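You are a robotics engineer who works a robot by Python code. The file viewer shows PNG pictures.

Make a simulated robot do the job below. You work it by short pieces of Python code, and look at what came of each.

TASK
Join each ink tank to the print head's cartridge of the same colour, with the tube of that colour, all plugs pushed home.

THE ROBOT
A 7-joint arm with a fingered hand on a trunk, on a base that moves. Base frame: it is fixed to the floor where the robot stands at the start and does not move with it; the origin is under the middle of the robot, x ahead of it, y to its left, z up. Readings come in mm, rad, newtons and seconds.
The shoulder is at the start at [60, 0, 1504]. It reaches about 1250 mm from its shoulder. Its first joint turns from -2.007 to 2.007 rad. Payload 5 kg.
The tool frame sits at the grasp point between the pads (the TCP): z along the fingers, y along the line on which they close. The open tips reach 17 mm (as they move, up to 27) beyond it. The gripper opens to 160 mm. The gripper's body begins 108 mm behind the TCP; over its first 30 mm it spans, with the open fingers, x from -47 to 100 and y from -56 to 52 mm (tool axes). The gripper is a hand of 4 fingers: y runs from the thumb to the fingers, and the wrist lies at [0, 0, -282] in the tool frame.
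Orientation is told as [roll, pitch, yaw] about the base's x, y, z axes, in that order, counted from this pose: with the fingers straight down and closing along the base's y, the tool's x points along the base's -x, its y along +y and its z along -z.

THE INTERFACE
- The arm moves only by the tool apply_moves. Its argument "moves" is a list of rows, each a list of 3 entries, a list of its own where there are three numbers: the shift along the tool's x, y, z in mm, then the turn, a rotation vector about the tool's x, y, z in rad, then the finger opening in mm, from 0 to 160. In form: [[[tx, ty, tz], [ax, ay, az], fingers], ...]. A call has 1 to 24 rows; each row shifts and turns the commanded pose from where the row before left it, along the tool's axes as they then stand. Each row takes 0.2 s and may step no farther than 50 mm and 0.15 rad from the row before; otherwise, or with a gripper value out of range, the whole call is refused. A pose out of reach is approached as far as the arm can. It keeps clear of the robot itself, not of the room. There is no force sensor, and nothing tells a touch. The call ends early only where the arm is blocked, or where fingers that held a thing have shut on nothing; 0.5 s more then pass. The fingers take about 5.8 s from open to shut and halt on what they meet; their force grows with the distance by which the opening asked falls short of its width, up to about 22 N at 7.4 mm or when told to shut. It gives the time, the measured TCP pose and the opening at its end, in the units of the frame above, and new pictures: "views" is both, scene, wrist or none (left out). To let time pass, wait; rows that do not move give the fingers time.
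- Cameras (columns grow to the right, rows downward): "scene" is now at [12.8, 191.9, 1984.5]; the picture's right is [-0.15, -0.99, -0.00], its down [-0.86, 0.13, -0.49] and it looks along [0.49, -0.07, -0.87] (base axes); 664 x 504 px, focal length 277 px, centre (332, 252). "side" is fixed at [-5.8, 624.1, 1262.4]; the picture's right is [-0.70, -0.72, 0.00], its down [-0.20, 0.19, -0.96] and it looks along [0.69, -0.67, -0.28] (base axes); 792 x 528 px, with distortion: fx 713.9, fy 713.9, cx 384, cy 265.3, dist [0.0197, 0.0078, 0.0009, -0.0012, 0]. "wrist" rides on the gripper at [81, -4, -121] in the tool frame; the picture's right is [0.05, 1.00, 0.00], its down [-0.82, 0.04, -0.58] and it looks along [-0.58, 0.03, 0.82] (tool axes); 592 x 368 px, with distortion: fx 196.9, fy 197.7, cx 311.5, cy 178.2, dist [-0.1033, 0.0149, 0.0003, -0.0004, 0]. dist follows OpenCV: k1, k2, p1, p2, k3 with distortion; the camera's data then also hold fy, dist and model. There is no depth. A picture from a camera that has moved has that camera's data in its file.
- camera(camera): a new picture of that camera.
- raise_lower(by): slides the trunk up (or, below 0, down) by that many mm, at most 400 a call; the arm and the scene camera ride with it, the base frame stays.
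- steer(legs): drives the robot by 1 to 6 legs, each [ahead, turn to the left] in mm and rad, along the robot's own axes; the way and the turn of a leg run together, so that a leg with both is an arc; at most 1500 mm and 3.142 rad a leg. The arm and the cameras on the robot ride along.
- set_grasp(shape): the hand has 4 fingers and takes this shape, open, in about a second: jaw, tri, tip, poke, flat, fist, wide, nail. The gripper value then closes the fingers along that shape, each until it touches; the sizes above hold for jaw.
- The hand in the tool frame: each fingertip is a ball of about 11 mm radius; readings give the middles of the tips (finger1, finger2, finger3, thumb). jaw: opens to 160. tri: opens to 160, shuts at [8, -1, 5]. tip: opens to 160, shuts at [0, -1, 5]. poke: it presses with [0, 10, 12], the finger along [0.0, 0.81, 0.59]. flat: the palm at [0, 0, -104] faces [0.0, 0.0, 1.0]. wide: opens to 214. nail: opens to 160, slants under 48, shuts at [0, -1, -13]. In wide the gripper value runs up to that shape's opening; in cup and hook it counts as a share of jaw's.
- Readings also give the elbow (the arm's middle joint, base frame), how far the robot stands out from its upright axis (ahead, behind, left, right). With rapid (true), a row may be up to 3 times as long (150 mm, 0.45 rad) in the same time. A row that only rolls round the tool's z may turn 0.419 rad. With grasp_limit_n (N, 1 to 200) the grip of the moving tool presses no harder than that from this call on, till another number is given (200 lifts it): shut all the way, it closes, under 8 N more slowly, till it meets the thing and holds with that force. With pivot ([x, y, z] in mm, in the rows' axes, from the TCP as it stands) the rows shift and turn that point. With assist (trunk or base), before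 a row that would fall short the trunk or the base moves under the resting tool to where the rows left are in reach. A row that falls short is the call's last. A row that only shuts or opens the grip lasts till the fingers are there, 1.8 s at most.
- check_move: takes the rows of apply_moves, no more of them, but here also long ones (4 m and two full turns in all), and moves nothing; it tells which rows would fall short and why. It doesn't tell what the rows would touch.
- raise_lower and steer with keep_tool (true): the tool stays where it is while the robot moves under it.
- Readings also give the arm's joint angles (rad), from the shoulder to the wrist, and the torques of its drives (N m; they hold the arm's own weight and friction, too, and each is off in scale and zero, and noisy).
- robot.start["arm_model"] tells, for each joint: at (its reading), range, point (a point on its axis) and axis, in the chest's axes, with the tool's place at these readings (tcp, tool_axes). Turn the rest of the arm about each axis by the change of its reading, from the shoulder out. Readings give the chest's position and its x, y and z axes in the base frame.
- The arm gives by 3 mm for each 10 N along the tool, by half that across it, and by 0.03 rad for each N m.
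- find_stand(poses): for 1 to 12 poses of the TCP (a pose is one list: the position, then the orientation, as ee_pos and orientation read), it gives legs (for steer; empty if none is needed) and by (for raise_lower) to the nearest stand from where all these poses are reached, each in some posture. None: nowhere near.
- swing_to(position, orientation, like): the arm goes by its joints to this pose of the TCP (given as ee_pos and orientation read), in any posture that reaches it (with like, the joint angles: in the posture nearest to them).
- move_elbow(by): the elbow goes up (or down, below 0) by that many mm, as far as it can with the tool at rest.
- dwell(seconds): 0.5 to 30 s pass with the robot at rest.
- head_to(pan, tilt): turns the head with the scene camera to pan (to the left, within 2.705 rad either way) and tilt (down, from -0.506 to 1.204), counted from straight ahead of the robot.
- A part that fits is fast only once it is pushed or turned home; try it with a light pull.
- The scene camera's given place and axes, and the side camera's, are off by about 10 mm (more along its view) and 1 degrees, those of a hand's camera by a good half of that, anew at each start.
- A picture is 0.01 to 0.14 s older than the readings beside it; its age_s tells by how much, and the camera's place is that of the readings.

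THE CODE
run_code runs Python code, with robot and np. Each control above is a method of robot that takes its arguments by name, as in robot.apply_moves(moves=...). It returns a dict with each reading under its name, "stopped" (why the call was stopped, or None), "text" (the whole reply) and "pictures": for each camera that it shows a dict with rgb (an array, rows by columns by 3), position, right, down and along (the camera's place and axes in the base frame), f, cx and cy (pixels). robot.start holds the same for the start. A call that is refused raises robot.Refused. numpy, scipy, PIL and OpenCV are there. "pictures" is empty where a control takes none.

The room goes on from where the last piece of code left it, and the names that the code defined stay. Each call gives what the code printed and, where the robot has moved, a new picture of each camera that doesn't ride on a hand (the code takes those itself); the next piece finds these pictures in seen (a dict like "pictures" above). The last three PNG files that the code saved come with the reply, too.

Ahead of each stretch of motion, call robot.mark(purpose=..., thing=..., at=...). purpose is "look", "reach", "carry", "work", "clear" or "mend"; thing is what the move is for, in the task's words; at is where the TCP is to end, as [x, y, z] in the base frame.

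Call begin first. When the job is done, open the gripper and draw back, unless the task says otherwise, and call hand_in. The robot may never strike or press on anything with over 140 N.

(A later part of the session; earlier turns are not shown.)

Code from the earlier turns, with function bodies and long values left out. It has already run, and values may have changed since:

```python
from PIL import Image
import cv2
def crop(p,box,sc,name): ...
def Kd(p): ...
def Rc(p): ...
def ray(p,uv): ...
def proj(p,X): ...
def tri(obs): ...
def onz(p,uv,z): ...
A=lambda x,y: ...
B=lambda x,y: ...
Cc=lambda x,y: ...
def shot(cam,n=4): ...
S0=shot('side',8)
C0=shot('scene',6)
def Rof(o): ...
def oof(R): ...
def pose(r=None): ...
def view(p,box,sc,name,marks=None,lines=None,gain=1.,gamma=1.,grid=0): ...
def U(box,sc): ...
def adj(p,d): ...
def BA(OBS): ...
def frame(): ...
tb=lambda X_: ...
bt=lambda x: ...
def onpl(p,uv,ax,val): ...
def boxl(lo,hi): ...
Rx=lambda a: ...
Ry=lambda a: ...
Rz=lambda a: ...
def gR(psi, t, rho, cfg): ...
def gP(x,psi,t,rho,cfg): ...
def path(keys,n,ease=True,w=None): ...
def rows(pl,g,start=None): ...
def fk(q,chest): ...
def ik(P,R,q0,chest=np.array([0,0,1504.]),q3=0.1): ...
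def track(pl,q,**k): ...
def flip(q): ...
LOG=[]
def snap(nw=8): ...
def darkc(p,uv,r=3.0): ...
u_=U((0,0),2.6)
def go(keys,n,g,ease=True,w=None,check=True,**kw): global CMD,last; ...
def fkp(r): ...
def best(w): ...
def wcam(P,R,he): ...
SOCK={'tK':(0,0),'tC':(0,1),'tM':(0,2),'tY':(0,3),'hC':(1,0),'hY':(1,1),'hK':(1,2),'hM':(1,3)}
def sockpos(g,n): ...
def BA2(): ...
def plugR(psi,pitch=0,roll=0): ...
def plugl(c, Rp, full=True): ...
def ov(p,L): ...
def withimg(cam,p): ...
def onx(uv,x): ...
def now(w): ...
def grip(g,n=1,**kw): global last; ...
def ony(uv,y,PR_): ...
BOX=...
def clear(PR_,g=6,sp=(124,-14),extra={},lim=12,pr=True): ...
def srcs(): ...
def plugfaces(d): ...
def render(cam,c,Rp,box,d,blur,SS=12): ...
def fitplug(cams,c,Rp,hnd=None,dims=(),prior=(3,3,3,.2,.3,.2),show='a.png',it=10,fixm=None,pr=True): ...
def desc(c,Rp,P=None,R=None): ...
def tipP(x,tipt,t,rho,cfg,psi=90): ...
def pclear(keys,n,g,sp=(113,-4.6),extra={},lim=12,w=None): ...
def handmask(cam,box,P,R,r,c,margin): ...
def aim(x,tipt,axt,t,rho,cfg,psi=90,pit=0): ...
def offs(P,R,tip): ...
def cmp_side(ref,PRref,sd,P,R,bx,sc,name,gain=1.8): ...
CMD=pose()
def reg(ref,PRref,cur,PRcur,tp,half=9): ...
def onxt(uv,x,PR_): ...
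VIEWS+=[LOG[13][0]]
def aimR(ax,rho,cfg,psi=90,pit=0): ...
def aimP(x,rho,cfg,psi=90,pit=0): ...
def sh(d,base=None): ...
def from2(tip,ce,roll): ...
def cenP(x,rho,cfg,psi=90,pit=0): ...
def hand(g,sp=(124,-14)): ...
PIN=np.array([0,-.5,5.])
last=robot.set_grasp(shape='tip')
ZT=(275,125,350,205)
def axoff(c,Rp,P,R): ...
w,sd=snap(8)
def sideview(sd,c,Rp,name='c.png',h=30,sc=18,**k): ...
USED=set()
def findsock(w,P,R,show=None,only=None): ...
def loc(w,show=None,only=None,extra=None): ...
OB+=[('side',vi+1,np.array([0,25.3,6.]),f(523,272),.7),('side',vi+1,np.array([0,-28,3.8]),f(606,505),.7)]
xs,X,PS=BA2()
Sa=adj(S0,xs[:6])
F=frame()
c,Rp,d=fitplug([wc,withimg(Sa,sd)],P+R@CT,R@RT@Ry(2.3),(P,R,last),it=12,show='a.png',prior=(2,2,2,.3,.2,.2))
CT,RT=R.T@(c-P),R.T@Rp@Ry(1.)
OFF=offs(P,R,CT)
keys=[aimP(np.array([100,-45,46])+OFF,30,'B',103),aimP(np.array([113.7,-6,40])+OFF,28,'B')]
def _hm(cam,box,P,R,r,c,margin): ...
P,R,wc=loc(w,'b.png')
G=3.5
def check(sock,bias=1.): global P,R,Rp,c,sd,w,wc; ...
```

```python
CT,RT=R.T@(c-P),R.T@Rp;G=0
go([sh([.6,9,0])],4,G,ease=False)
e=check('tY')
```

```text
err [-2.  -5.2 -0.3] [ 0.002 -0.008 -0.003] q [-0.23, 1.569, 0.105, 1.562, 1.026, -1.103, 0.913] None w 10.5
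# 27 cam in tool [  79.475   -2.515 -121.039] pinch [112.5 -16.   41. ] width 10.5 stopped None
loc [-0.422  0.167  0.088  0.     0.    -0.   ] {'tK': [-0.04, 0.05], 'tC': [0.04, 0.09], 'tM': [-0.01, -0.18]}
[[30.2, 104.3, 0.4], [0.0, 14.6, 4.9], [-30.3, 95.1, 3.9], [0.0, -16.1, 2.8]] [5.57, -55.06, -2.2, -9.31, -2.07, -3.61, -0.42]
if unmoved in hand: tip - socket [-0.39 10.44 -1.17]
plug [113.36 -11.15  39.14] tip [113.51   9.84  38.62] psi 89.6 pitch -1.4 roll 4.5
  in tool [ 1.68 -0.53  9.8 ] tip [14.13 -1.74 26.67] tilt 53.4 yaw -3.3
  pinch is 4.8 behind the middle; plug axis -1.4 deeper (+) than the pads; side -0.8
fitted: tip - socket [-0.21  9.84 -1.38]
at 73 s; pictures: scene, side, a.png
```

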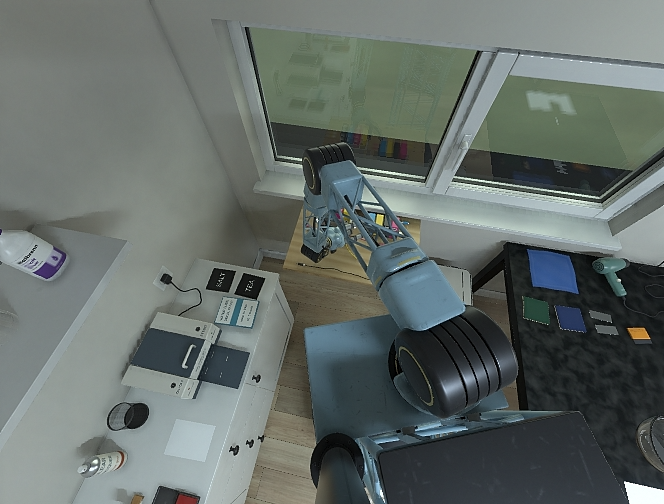

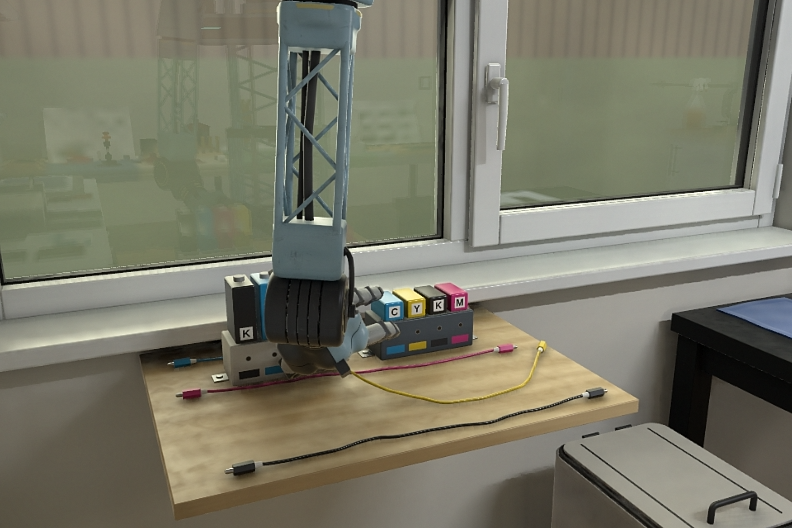

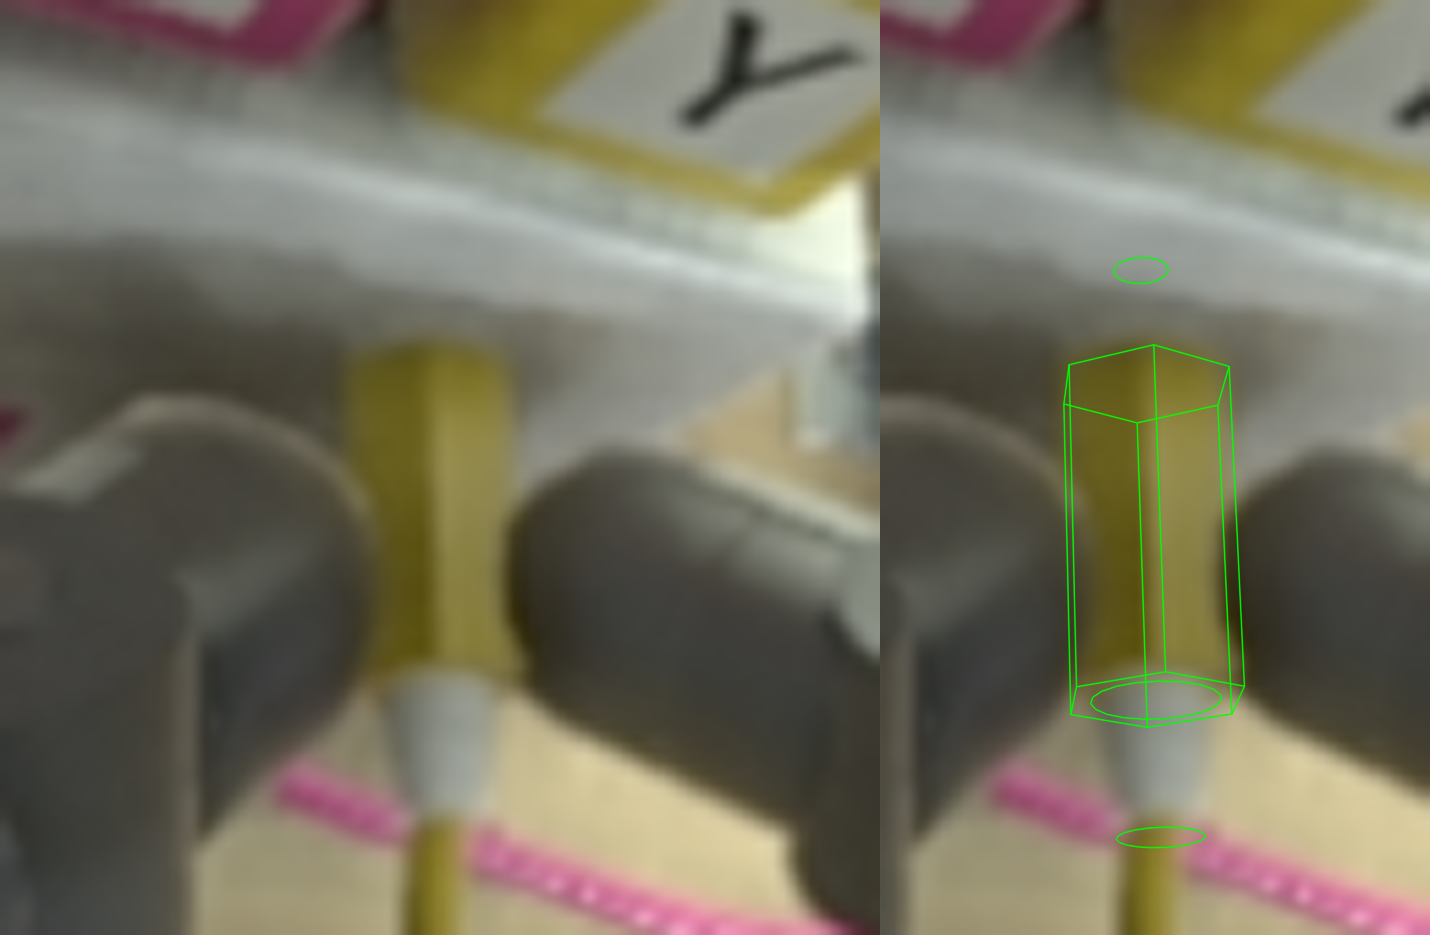

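```python
def force(r,r0):
    q=np.array(r['joint angles']);p0,R0_,_=fk(q,np.zeros(3));J=np.array([(fk(q+1e-4*np.eye(7)[i],np.zeros(3))[0]-p0)/1e-4 for i in range(7)])/1000
    sg=np.array([1,1.2,1,1,.25,.25,.2]);d=np.array(r['joint torques'])-np.array(r0['joint torques'])
    return (np.linalg.lstsq(J/sg[:,None],d/sg,rcond=None)[0]@F).round(1)
print([force(LOG[i][0]['r'],LOG[25][0]['r']) for i in(26,27)])
CT,RT=R.T@(c-P),R.T@Rp
go([sh([0,-6.3,0])],2,G,ease=False)
e=check('tY');print(force(last,LOG[25][0]['r']))
```

```text
[array([-1.2,  3.3,  0.7]), array([-1.2, 12.9,  0.5])]
err [-1.6  0.9  0.1] [ 0.004  0.    -0.001] q [-0.232, 1.571, 0.105, 1.567, 1.023, -1.112, 0.923] None w 10.4
# 28 cam in tool [  79.419   -4.514 -121.133] pinch [112.9 -16.1  41.5] width 10.4 stopped None
loc [-0.373  0.405  0.84   0.     0.    -0.   ] {'tK': [-0.03, 0.05], 'tC': [-0.06, 0.07], 'tM': [0.1, -0.17]}
[[30.2, 104.3, 0.4], [0.0, 14.6, 4.9], [-30.3, 95.1, 3.9], [0.0, -16.1, 2.8]] [3.2, -49.31, 2.34, -3.0, -0.72, -3.02, -0.51]
if unmoved in hand: tip - socket [ 0.15  9.02 -0.48]
plug [113.61 -11.73  40.15] tip [114.01   9.24  39.15] psi 88.9 pitch -2.7 roll 2.4
  in tool [ 2.05 -0.54  9.83] tip [13.96 -1.81 27.08] tilt 55.2 yaw -3.5
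  pinch is 5.1 behind the middle; plug axis -1.0 deeper (+) than the pads; side -0.8
fitted: tip - socket [ 0.28  9.24 -0.85]
[-0.4 -0.3  4.2]
at 74 s; pictures: scene, side, a.png
```

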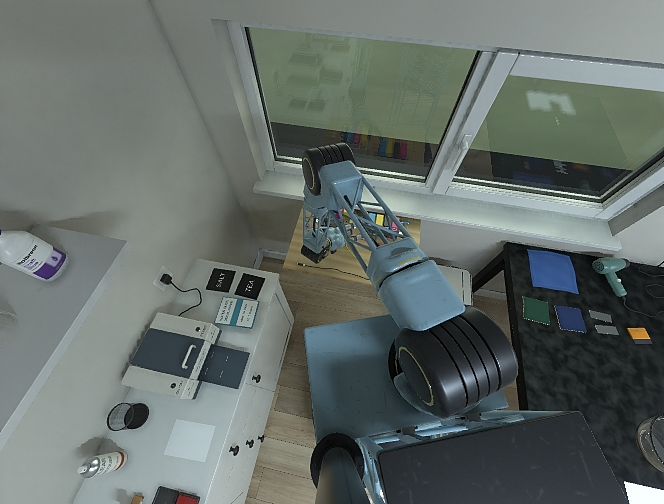

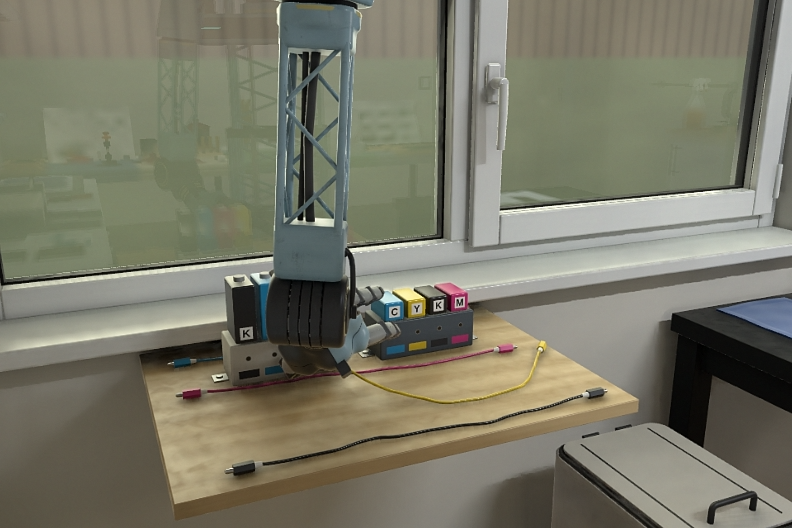

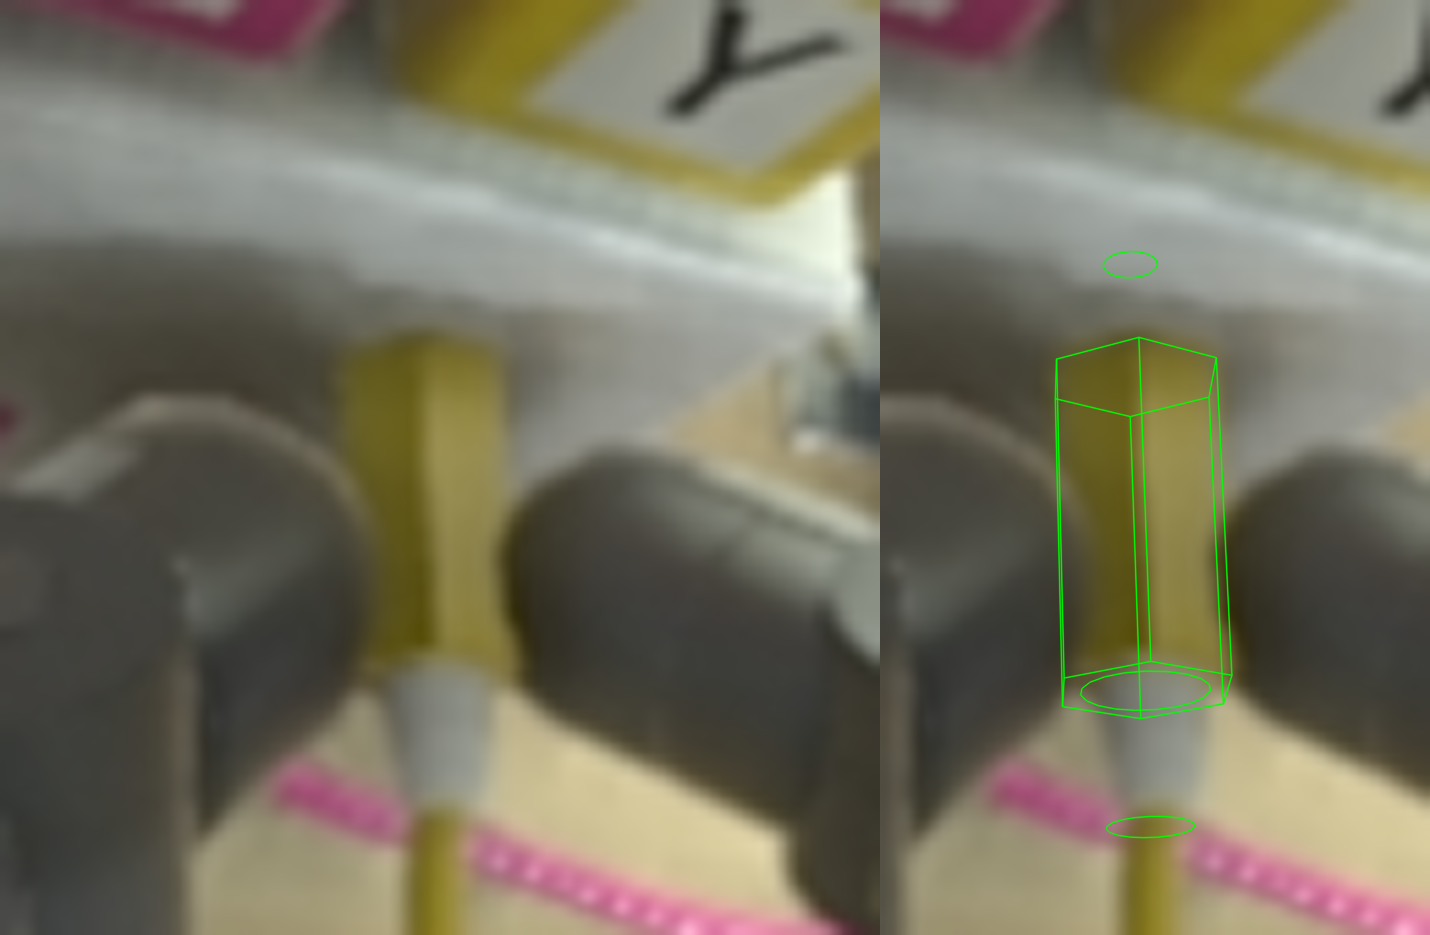

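```python
sc_=withimg(Sa,shot('side',4))
q=(542.3,346.3);cY,RY,d=fitplug([sc_],bt(onpl(Sa,q,2,6.5)),plugR(45),None,it=10,show='b.png',prior=(3,3,.1,.3,.01,.2));desc(cY,RY)
go([sh([.8,-1.5,-.5])],1,G,ease=False)
e=check('tY');print(force(last,LOG[25][0]['r']))
```

```text
cost 341.6 600 px [198] dx [-1.57   1.704 -0.094  0.169 -0.008  0.005] sd [0.266 0.073 0.089 0.02  0.005 0.005]
plug [458.12 -61.68   6.41] tip [472.91 -46.78   6.58] psi 45.2 pitch 0.5 roll 9.7
err [-2.   2.2  0.4] [ 0.004  0.    -0.001] q [-0.232, 1.571, 0.103, 1.567, 1.019, -1.114, 0.925] None w 10.2
# 29 cam in tool [  78.943   -5.249 -120.716] pinch [113.3 -16.3  41.3] width 10.2 stopped None
loc [-0.11  -0.352  1.083 -0.001 -0.     0.   ] {'tK': [0.07, 0.05], 'tC': [-0.19, 0.1], 'tM': [0.11, -0.32], 'hC': [0.07, 0.24]}
[[30.2, 104.3, 0.4], [0.0, 14.6, 4.9], [-30.3, 95.1, 3.9], [0.0, -16.1, 2.8]] [5.11, -46.61, 2.4, -0.29, -0.12, -2.41, -0.46]
if unmoved in hand: tip - socket [ 0.55  8.58 -0.34]
plug [114.1  -12.09  40.22] tip [114.42   8.89  39.2 ] psi 89.1 pitch -2.8 roll 1.0
  in tool [ 2.04 -0.48  9.94] tip [13.93 -1.85 27.2 ] tilt 55.2 yaw -3.7
  pinch is 5.2 behind the middle; plug axis -1.1 deeper (+) than the pads; side -0.7
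fitted: tip - socket [ 0.69  8.89 -0.8 ]
[ 1.8 -1.8  1.9]
at 75 s; pictures: scene, side, b.png, a.png
```

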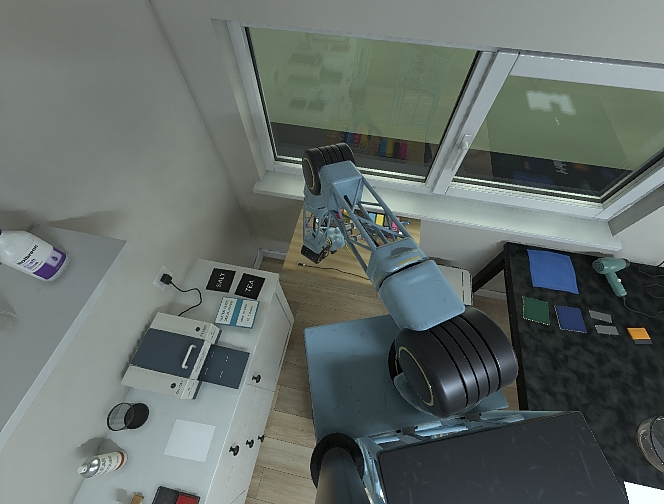

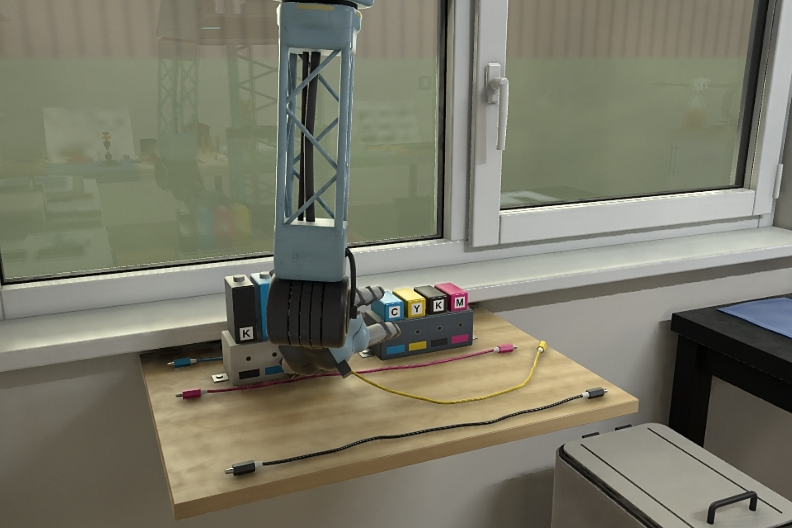

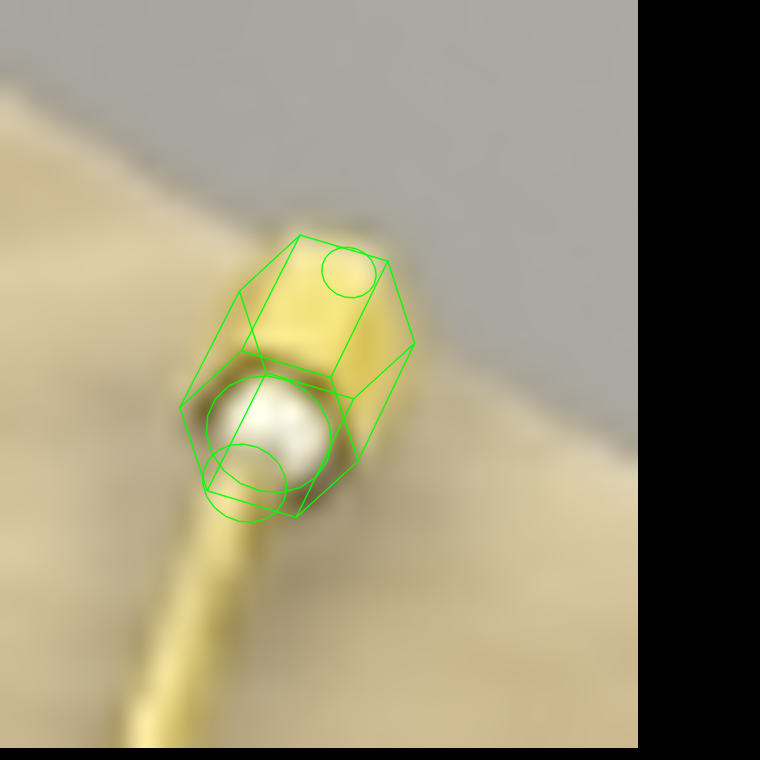

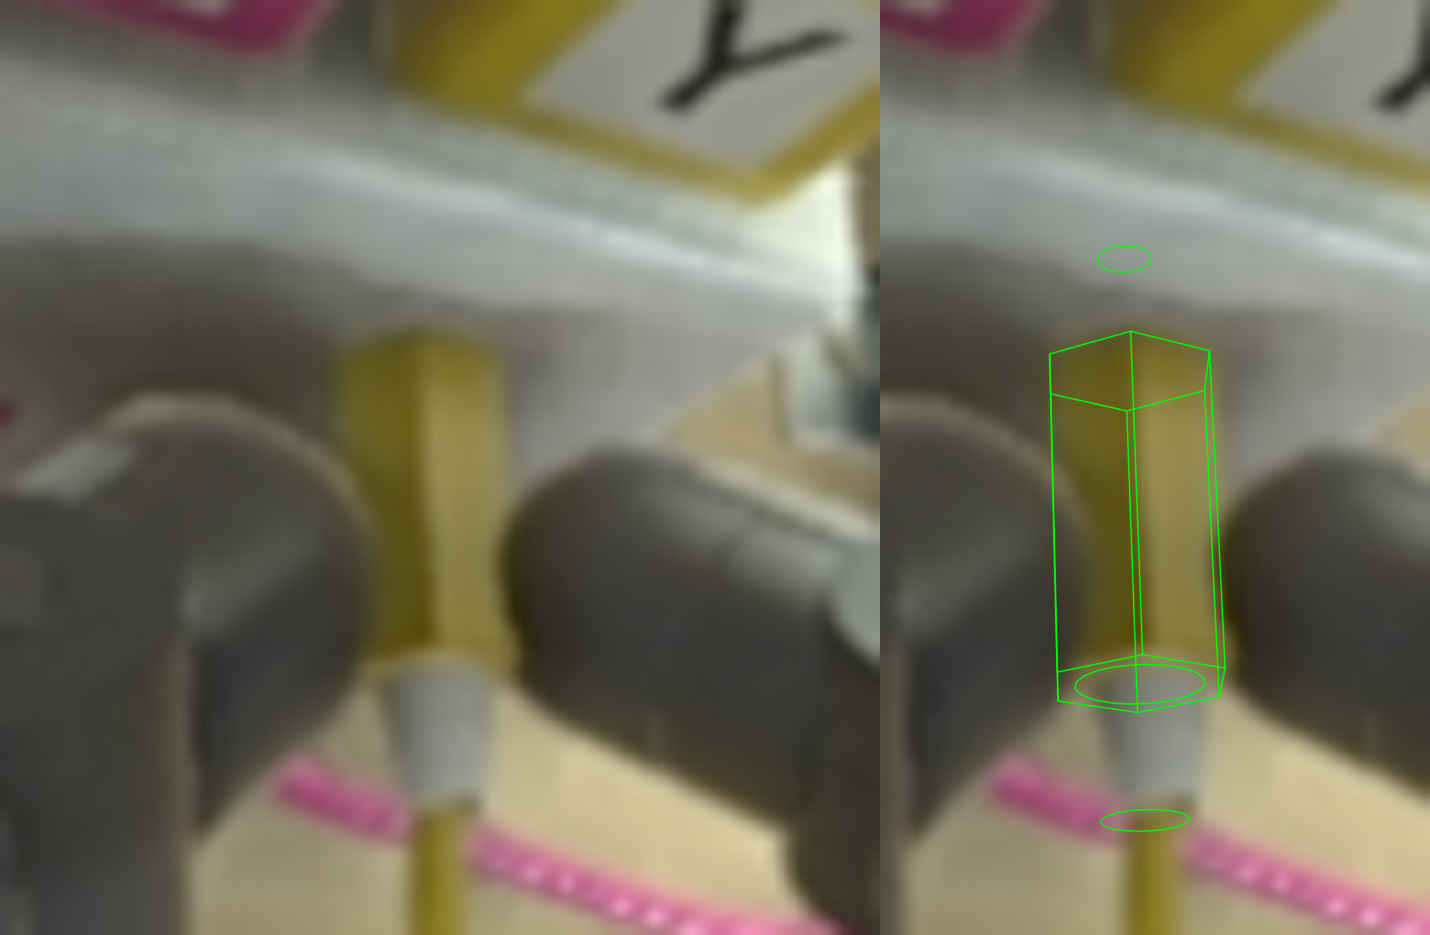

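```python
USED.add('tY');BOX['table']=((-138,-259.3,-20),(486,180,0.))
def plugbox(k):
    u0=tb(X[k])[0];BOX['plug'+k]=((u0-6,-24,34),(u0+6,0,46));BOX['cone'+k]=((u0-3,-45,36),(u0+3,-24,43))
robot.mark(purpose='clear',thing='yellow plug in tank Y',at=bt([100,-50,85]).tolist())
go([sh([0,1,0])],2,26,ease=False)
keys=[sh([-12,-14,32]),gP([230,-85,115],75,52,15,'B'),gP([400,-85,70],56,52,3,'B'),gP([451,-69,36],48,52,0,'B')]
pclear(keys,16,26,(124,-14));clear(gP([453.5,-66,12.5],48,52,0,'B'),24);clear(gP([453.5,-66,12.5],48,52,0,'B'),7,(94,4))
robot.mark(purpose='reach',thing='yellow tube, right plug',at=bt([453,-66,14]).tolist())
go(keys,16,26);plugbox('tY')
w,sd=snap(8);P,R,wc=now(w)
EDGER=[np.array([bt([486,v,0]) for v in np.linspace(-250,100,30)])]
view(wc,(0,0,592,368),2.6,'b.png',lines=ov(wc,EDGER),marks=proj(wc,[X[k] for k in SOCK]))
c,Rp,d=fitplug([wc],cY,RY,(P,R,last),it=12,show='a.png',prior=(3,3,.3,.3,.01,.2));desc(c,Rp,P,R)
view(withimg(Sa,sd),(305,328,355,375),20,'c.png',gamma=.7,lines=ov(Sa,plugl(bt([113.7,-11.8,40]),plugR(90,0,3))))
```

```text
err [-1.1 -0.   0.1] [-0.001  0.001  0.001] q [-0.232, 1.569, 0.105, 1.571, 1.021, -1.114, 0.927] None w 27.3
{'th-tankbase': (9.1, 0)}
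{'f2-table': 0.9, 'th-table': 0.1, 'f3-table': 5.5}
{'f2-table': 0.9, 'th-table': 0.1, 'f3-table': -5.8}
err [-0.9  0.6  1.5] [ 0.003 -0.001 -0.002] q [0.271, 1.522, 0.063, 1.862, 0.759, -1.122, 1.724] None w 27.8
# 30 cam in tool [  78.964   -4.478 -121.899] pinch [450.1 -68.4  37.5] width 27.8 stopped None
best pinch [448.7 -68.5  36.5] cmd [451. -69.  36.]
cost 470.1 2187 px [727] dx [ 0.359  0.412 -0.158  0.046  0.015  0.018] sd [0.106 0.053 0.231 0.015 0.006 0.003]
plug [458.06 -61.13   6.32] tip [472.54 -45.91   6.25] psi 46.4 pitch -0.2 roll 12.3
  in tool [-16.55   1.55  32.88] tip [-3.68  2.16 49.46] tilt 52.2 yaw 1.7
at 80 s; pictures: scene, side, b.png, a.png, c.png
```

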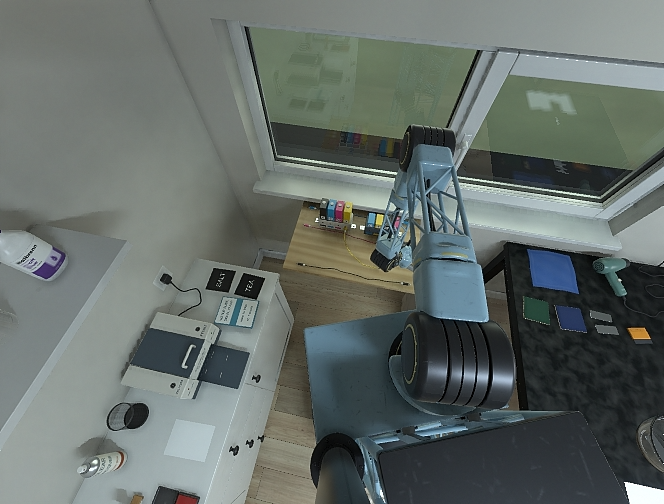

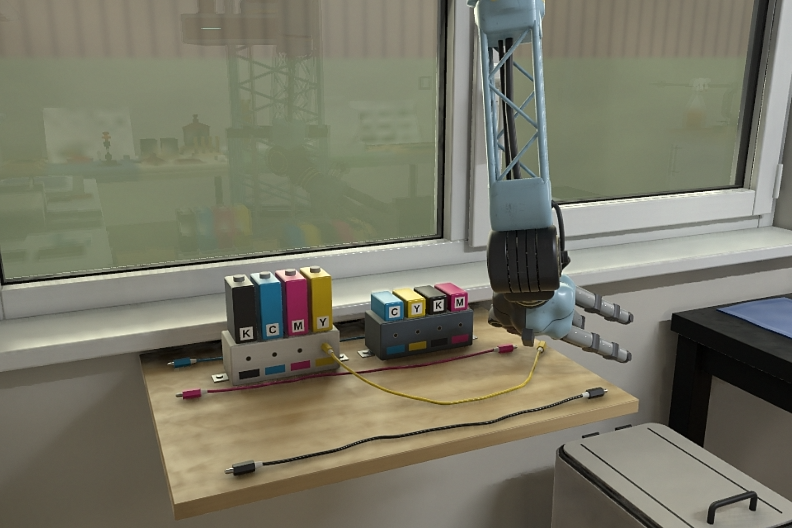

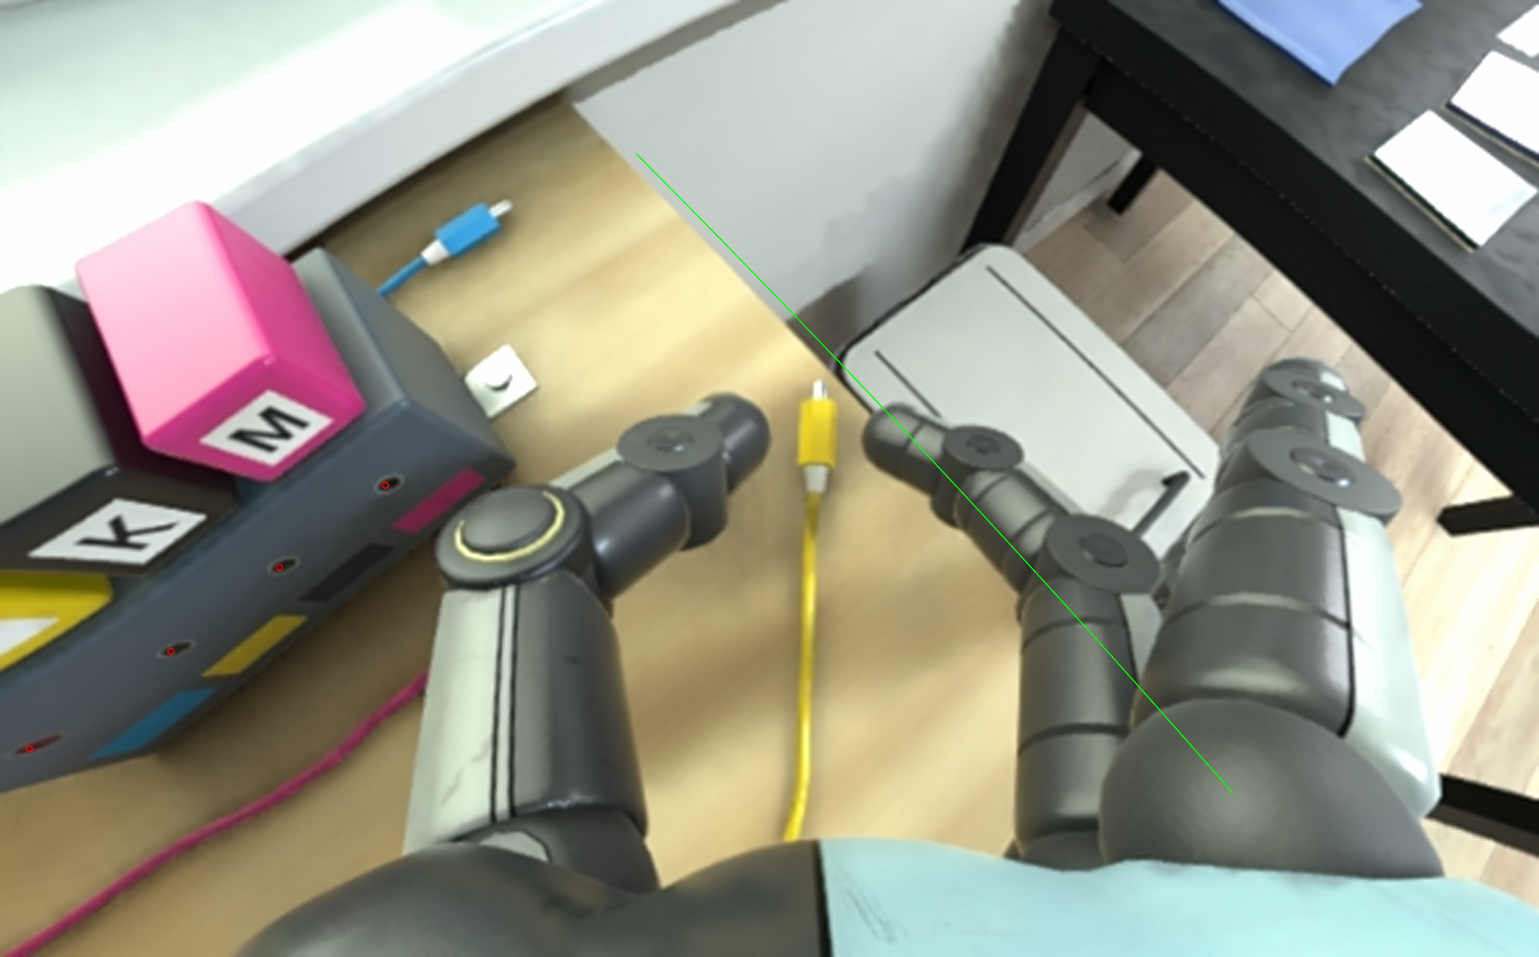

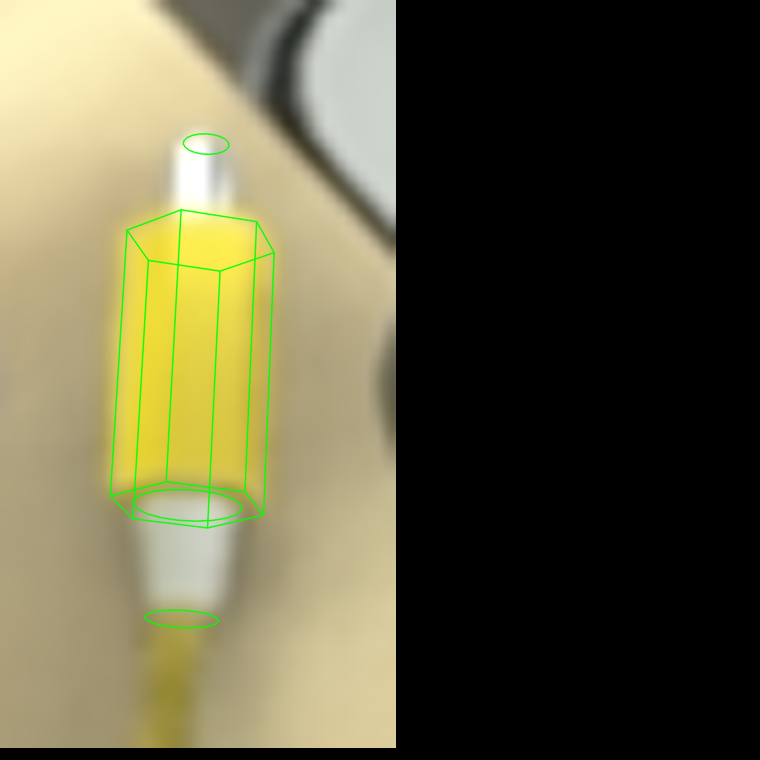

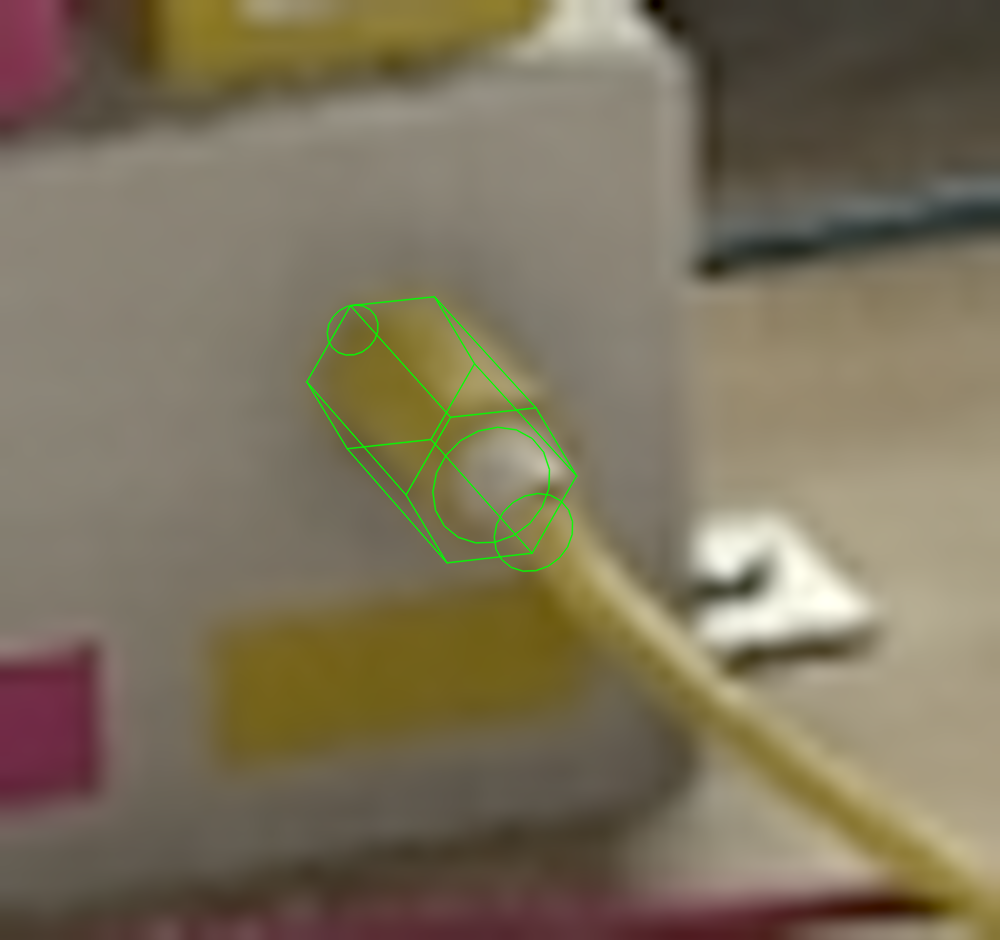

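```python
o=findsock(w,P,R,'c.png');VIEWS.append(w);vi=len(VIEWS)-1
OB+=[('wrist',vi,k,q,.3) for k,q in o.items() if k!='hC']+[('wrist',vi,'cR',u_(467,229),.5)]
for i in(24,25):
    ww=LOG[i][0]
    if i==25: VIEWS.append(ww)
    j=[k for k,v in enumerate(VIEWS) if v is ww][0];OB=[o_ for o_ in OB if not(o_[0]=='wrist' and o_[1]==j)]
    OB+=[('wrist',j,k,q,.25) for k,q in findsock(ww,*best(ww)).items() if k[0]=='t']
cw=tb(c);print('edge',[onpl(wc,u_(*q),2,0).round(1) for q in[(582,110),(700,233),(790,327),(862,402)]]);OFF=offs(P,R,PIN);print(OFF)
xs,X,PS=BA2();HE=xs[12:18];Sa=adj(S0,xs[:6]);Ca=adj(C0,xs[6:12]);wt=wcam(np.zeros(3),np.eye(3),HE)
print({k:tb(X[k]).round(1) for k in list(SOCK)+['cR','cL','mR','mL']})
wc=withimg(wcam(P,R,HE),w)
for nm,q in(('sill low',(440,160)),('sill top',(420,118))): print(nm,[onpl(wc,u_(*q),1,v).round(0) for v in (125,130,135,140)])
for nm,q in(('side low',A(300,470)),('side top',A(300,385))): print(nm,[onpl(Sa,q,1,v).round(0) for v in (125,130,135,140)])
c,Rp,d=fitplug([wc],c,Rp,(P,R,last),it=6,show=None,prior=(3,3,.3,.3,.01,.2));desc(c,Rp,P,R)
```

```text
edge [array([482.2, 144. ,   0. ]), array([481.2,  42.8,   0. ]), array([481.2, -17.7,   0. ]), array([481.5, -59.9,   0. ])]
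[ 2.332 -0.48  -0.528]
  res ('side', 4, array([ 30. , 124.2, -14.5])) [ 1.28  -1.408]
  res ('side', 9, array([  0. , -28. ,   3.8])) [1.755 2.027]
  res ('wrist', 0, 'cornerR') [0.398 1.178]
  res ('wrist', 2, array([  0. , -29.6,   3.8])) [-0.112  1.355]
  res ('wrist', 3, array([  0. ,  22.6, -11.5])) [-1.594 -0.133]
cost 60.50489566387565 197
he [-1.913 -2.561 -1.227 -0.001 -0.003  0.011] [0.346 0.342 0.305 0.002 0.002 0.002] 
geom [ -0.063   0.202  39.681   0.     37.963 229.691   0.106] [0.333 0.421 0.382 0.002 0.098 0.344 0.528] 
side [ 2.228  2.294 -1.051  0.005 -0.01   0.003]
{'tK': array([-0.1,  0.2, 39.7]), 'tC': array([37.9,  0.2, 39.7]), 'tM': array([75.9,  0.2, 39.7]), 'tY': array([113.8,   0.2,  39.7]), 'hC': array([229.6,   0.3,  39.7]), 'hY': array([267.6,   0.4,  39.7]), 'hK': array([305.6,   0.4,  39.7]), 'hM': array([343.5,   0.4,  39.7]), 'cR': array([404.3, 108. ,   6.1]), 'cL': array([-81. , 105.7,   6.2]), 'mR': array([403.2, -42.7,   6.2]), 'mL': array([-83.2,  -9.6,   6.1])}
sill low [array([413., 125.,  26.]), array([413., 130.,  23.]), array([413., 135.,  19.]), array([413., 140.,  16.])]
sill top [array([416., 125.,  44.]), array([416., 130.,  41.]), array([416., 135.,  38.]), array([416., 140.,  35.])]
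side low [array([-65., 125.,  27.]), array([-65., 130.,  25.]), array([-64., 135.,  23.]), array([-64., 140.,  21.])]
side top [array([-63., 125.,  55.]), array([-63., 130.,  53.]), array([-62., 135.,  51.]), array([-61., 140.,  49.])]
cost 459.7 2169 px [721] dx [ 0.059 -0.023 -0.071 -0.002  0.006 -0.002] sd [0.109 0.066 0.234 0.015 0.006 0.003]
plug [458.11 -61.09   6.25] tip [472.59 -45.88   6.04] psi 46.4 pitch -0.6 roll 12.2
  in tool [-16.57   1.56  32.97] tip [-3.81  2.17 49.64] tilt 52.5 yaw 1.7
at 80 s; pictures: c.png
```

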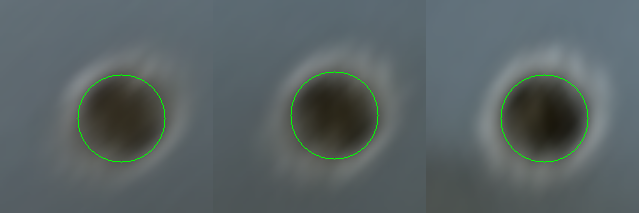

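```python
BOX['table']=((-138,-259.3,-20),(481.5,180,0.));BOX['sill']=((-350,128,24),(1500,260,54))
EDGER=[np.array([bt([481.4,v,0]) for v in np.linspace(-250,100,30)])]
PIN=np.array([0,-.8,5.]);OFF=np.array([1.8,-.4,-.4])
b=gP(np.array([453.5,-66,12.2])+OFF,50,52,0,'B')
go([b,b],8,[26,22,20,20,6,6,6,6],ease=False,w=[4,4])
w,sd=snap(6);P,R,wc=now(w);print(last['fingertips'],last['joint torques'])
view(wc,ZT,14,'b.png',gamma=.8)
c,Rp,d=fitplug([wc],c,Rp,(P,R,last),it=10,show='a.png',prior=(3,3,1,.3,.02,.2));desc(c,Rp,P,R);axoff(c,Rp,P,R)
```

```text
err [0.2 1.6 3.4] [-0.001  0.004 -0.   ] q [0.271, 1.573, 0.04, 1.819, 0.714, -1.121, 1.737] None w 7.3
# 31 cam in tool [  78.53    -3.089 -121.708] pinch [455.5 -64.8  15.2] width 7.3 stopped None
best pinch [455.  -66.6  14. ] cmd [455.3 -66.4  11.8]
[[29.9, 100.4, 1.9], [0.2, 10.9, 5.2], [-29.6, 102.2, 2.1], [-1.0, -16.2, 3.0]] [4.54, -38.74, 2.92, 2.69, -0.54, -0.37, -0.53]
cost 504.6 1656 px [550] dx [ 0.81  -0.238 -1.84  -0.153 -0.035  0.08 ] sd [0.125 0.064 0.262 0.016 0.008 0.003]
plug [458.54 -60.41   4.39] tip [471.84 -44.17   5.14] psi 50.7 pitch 2.1 roll 3.4
  in tool [-3.33 -2.05 16.46] tip [10.11 -2.32 32.59] tilt 50.2 yaw -0.7
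  pinch is 6.6 behind the middle; plug axis -9.8 deeper (+) than the pads; side -0.4
at 83 s; pictures: scene, side, b.png, a.png
```

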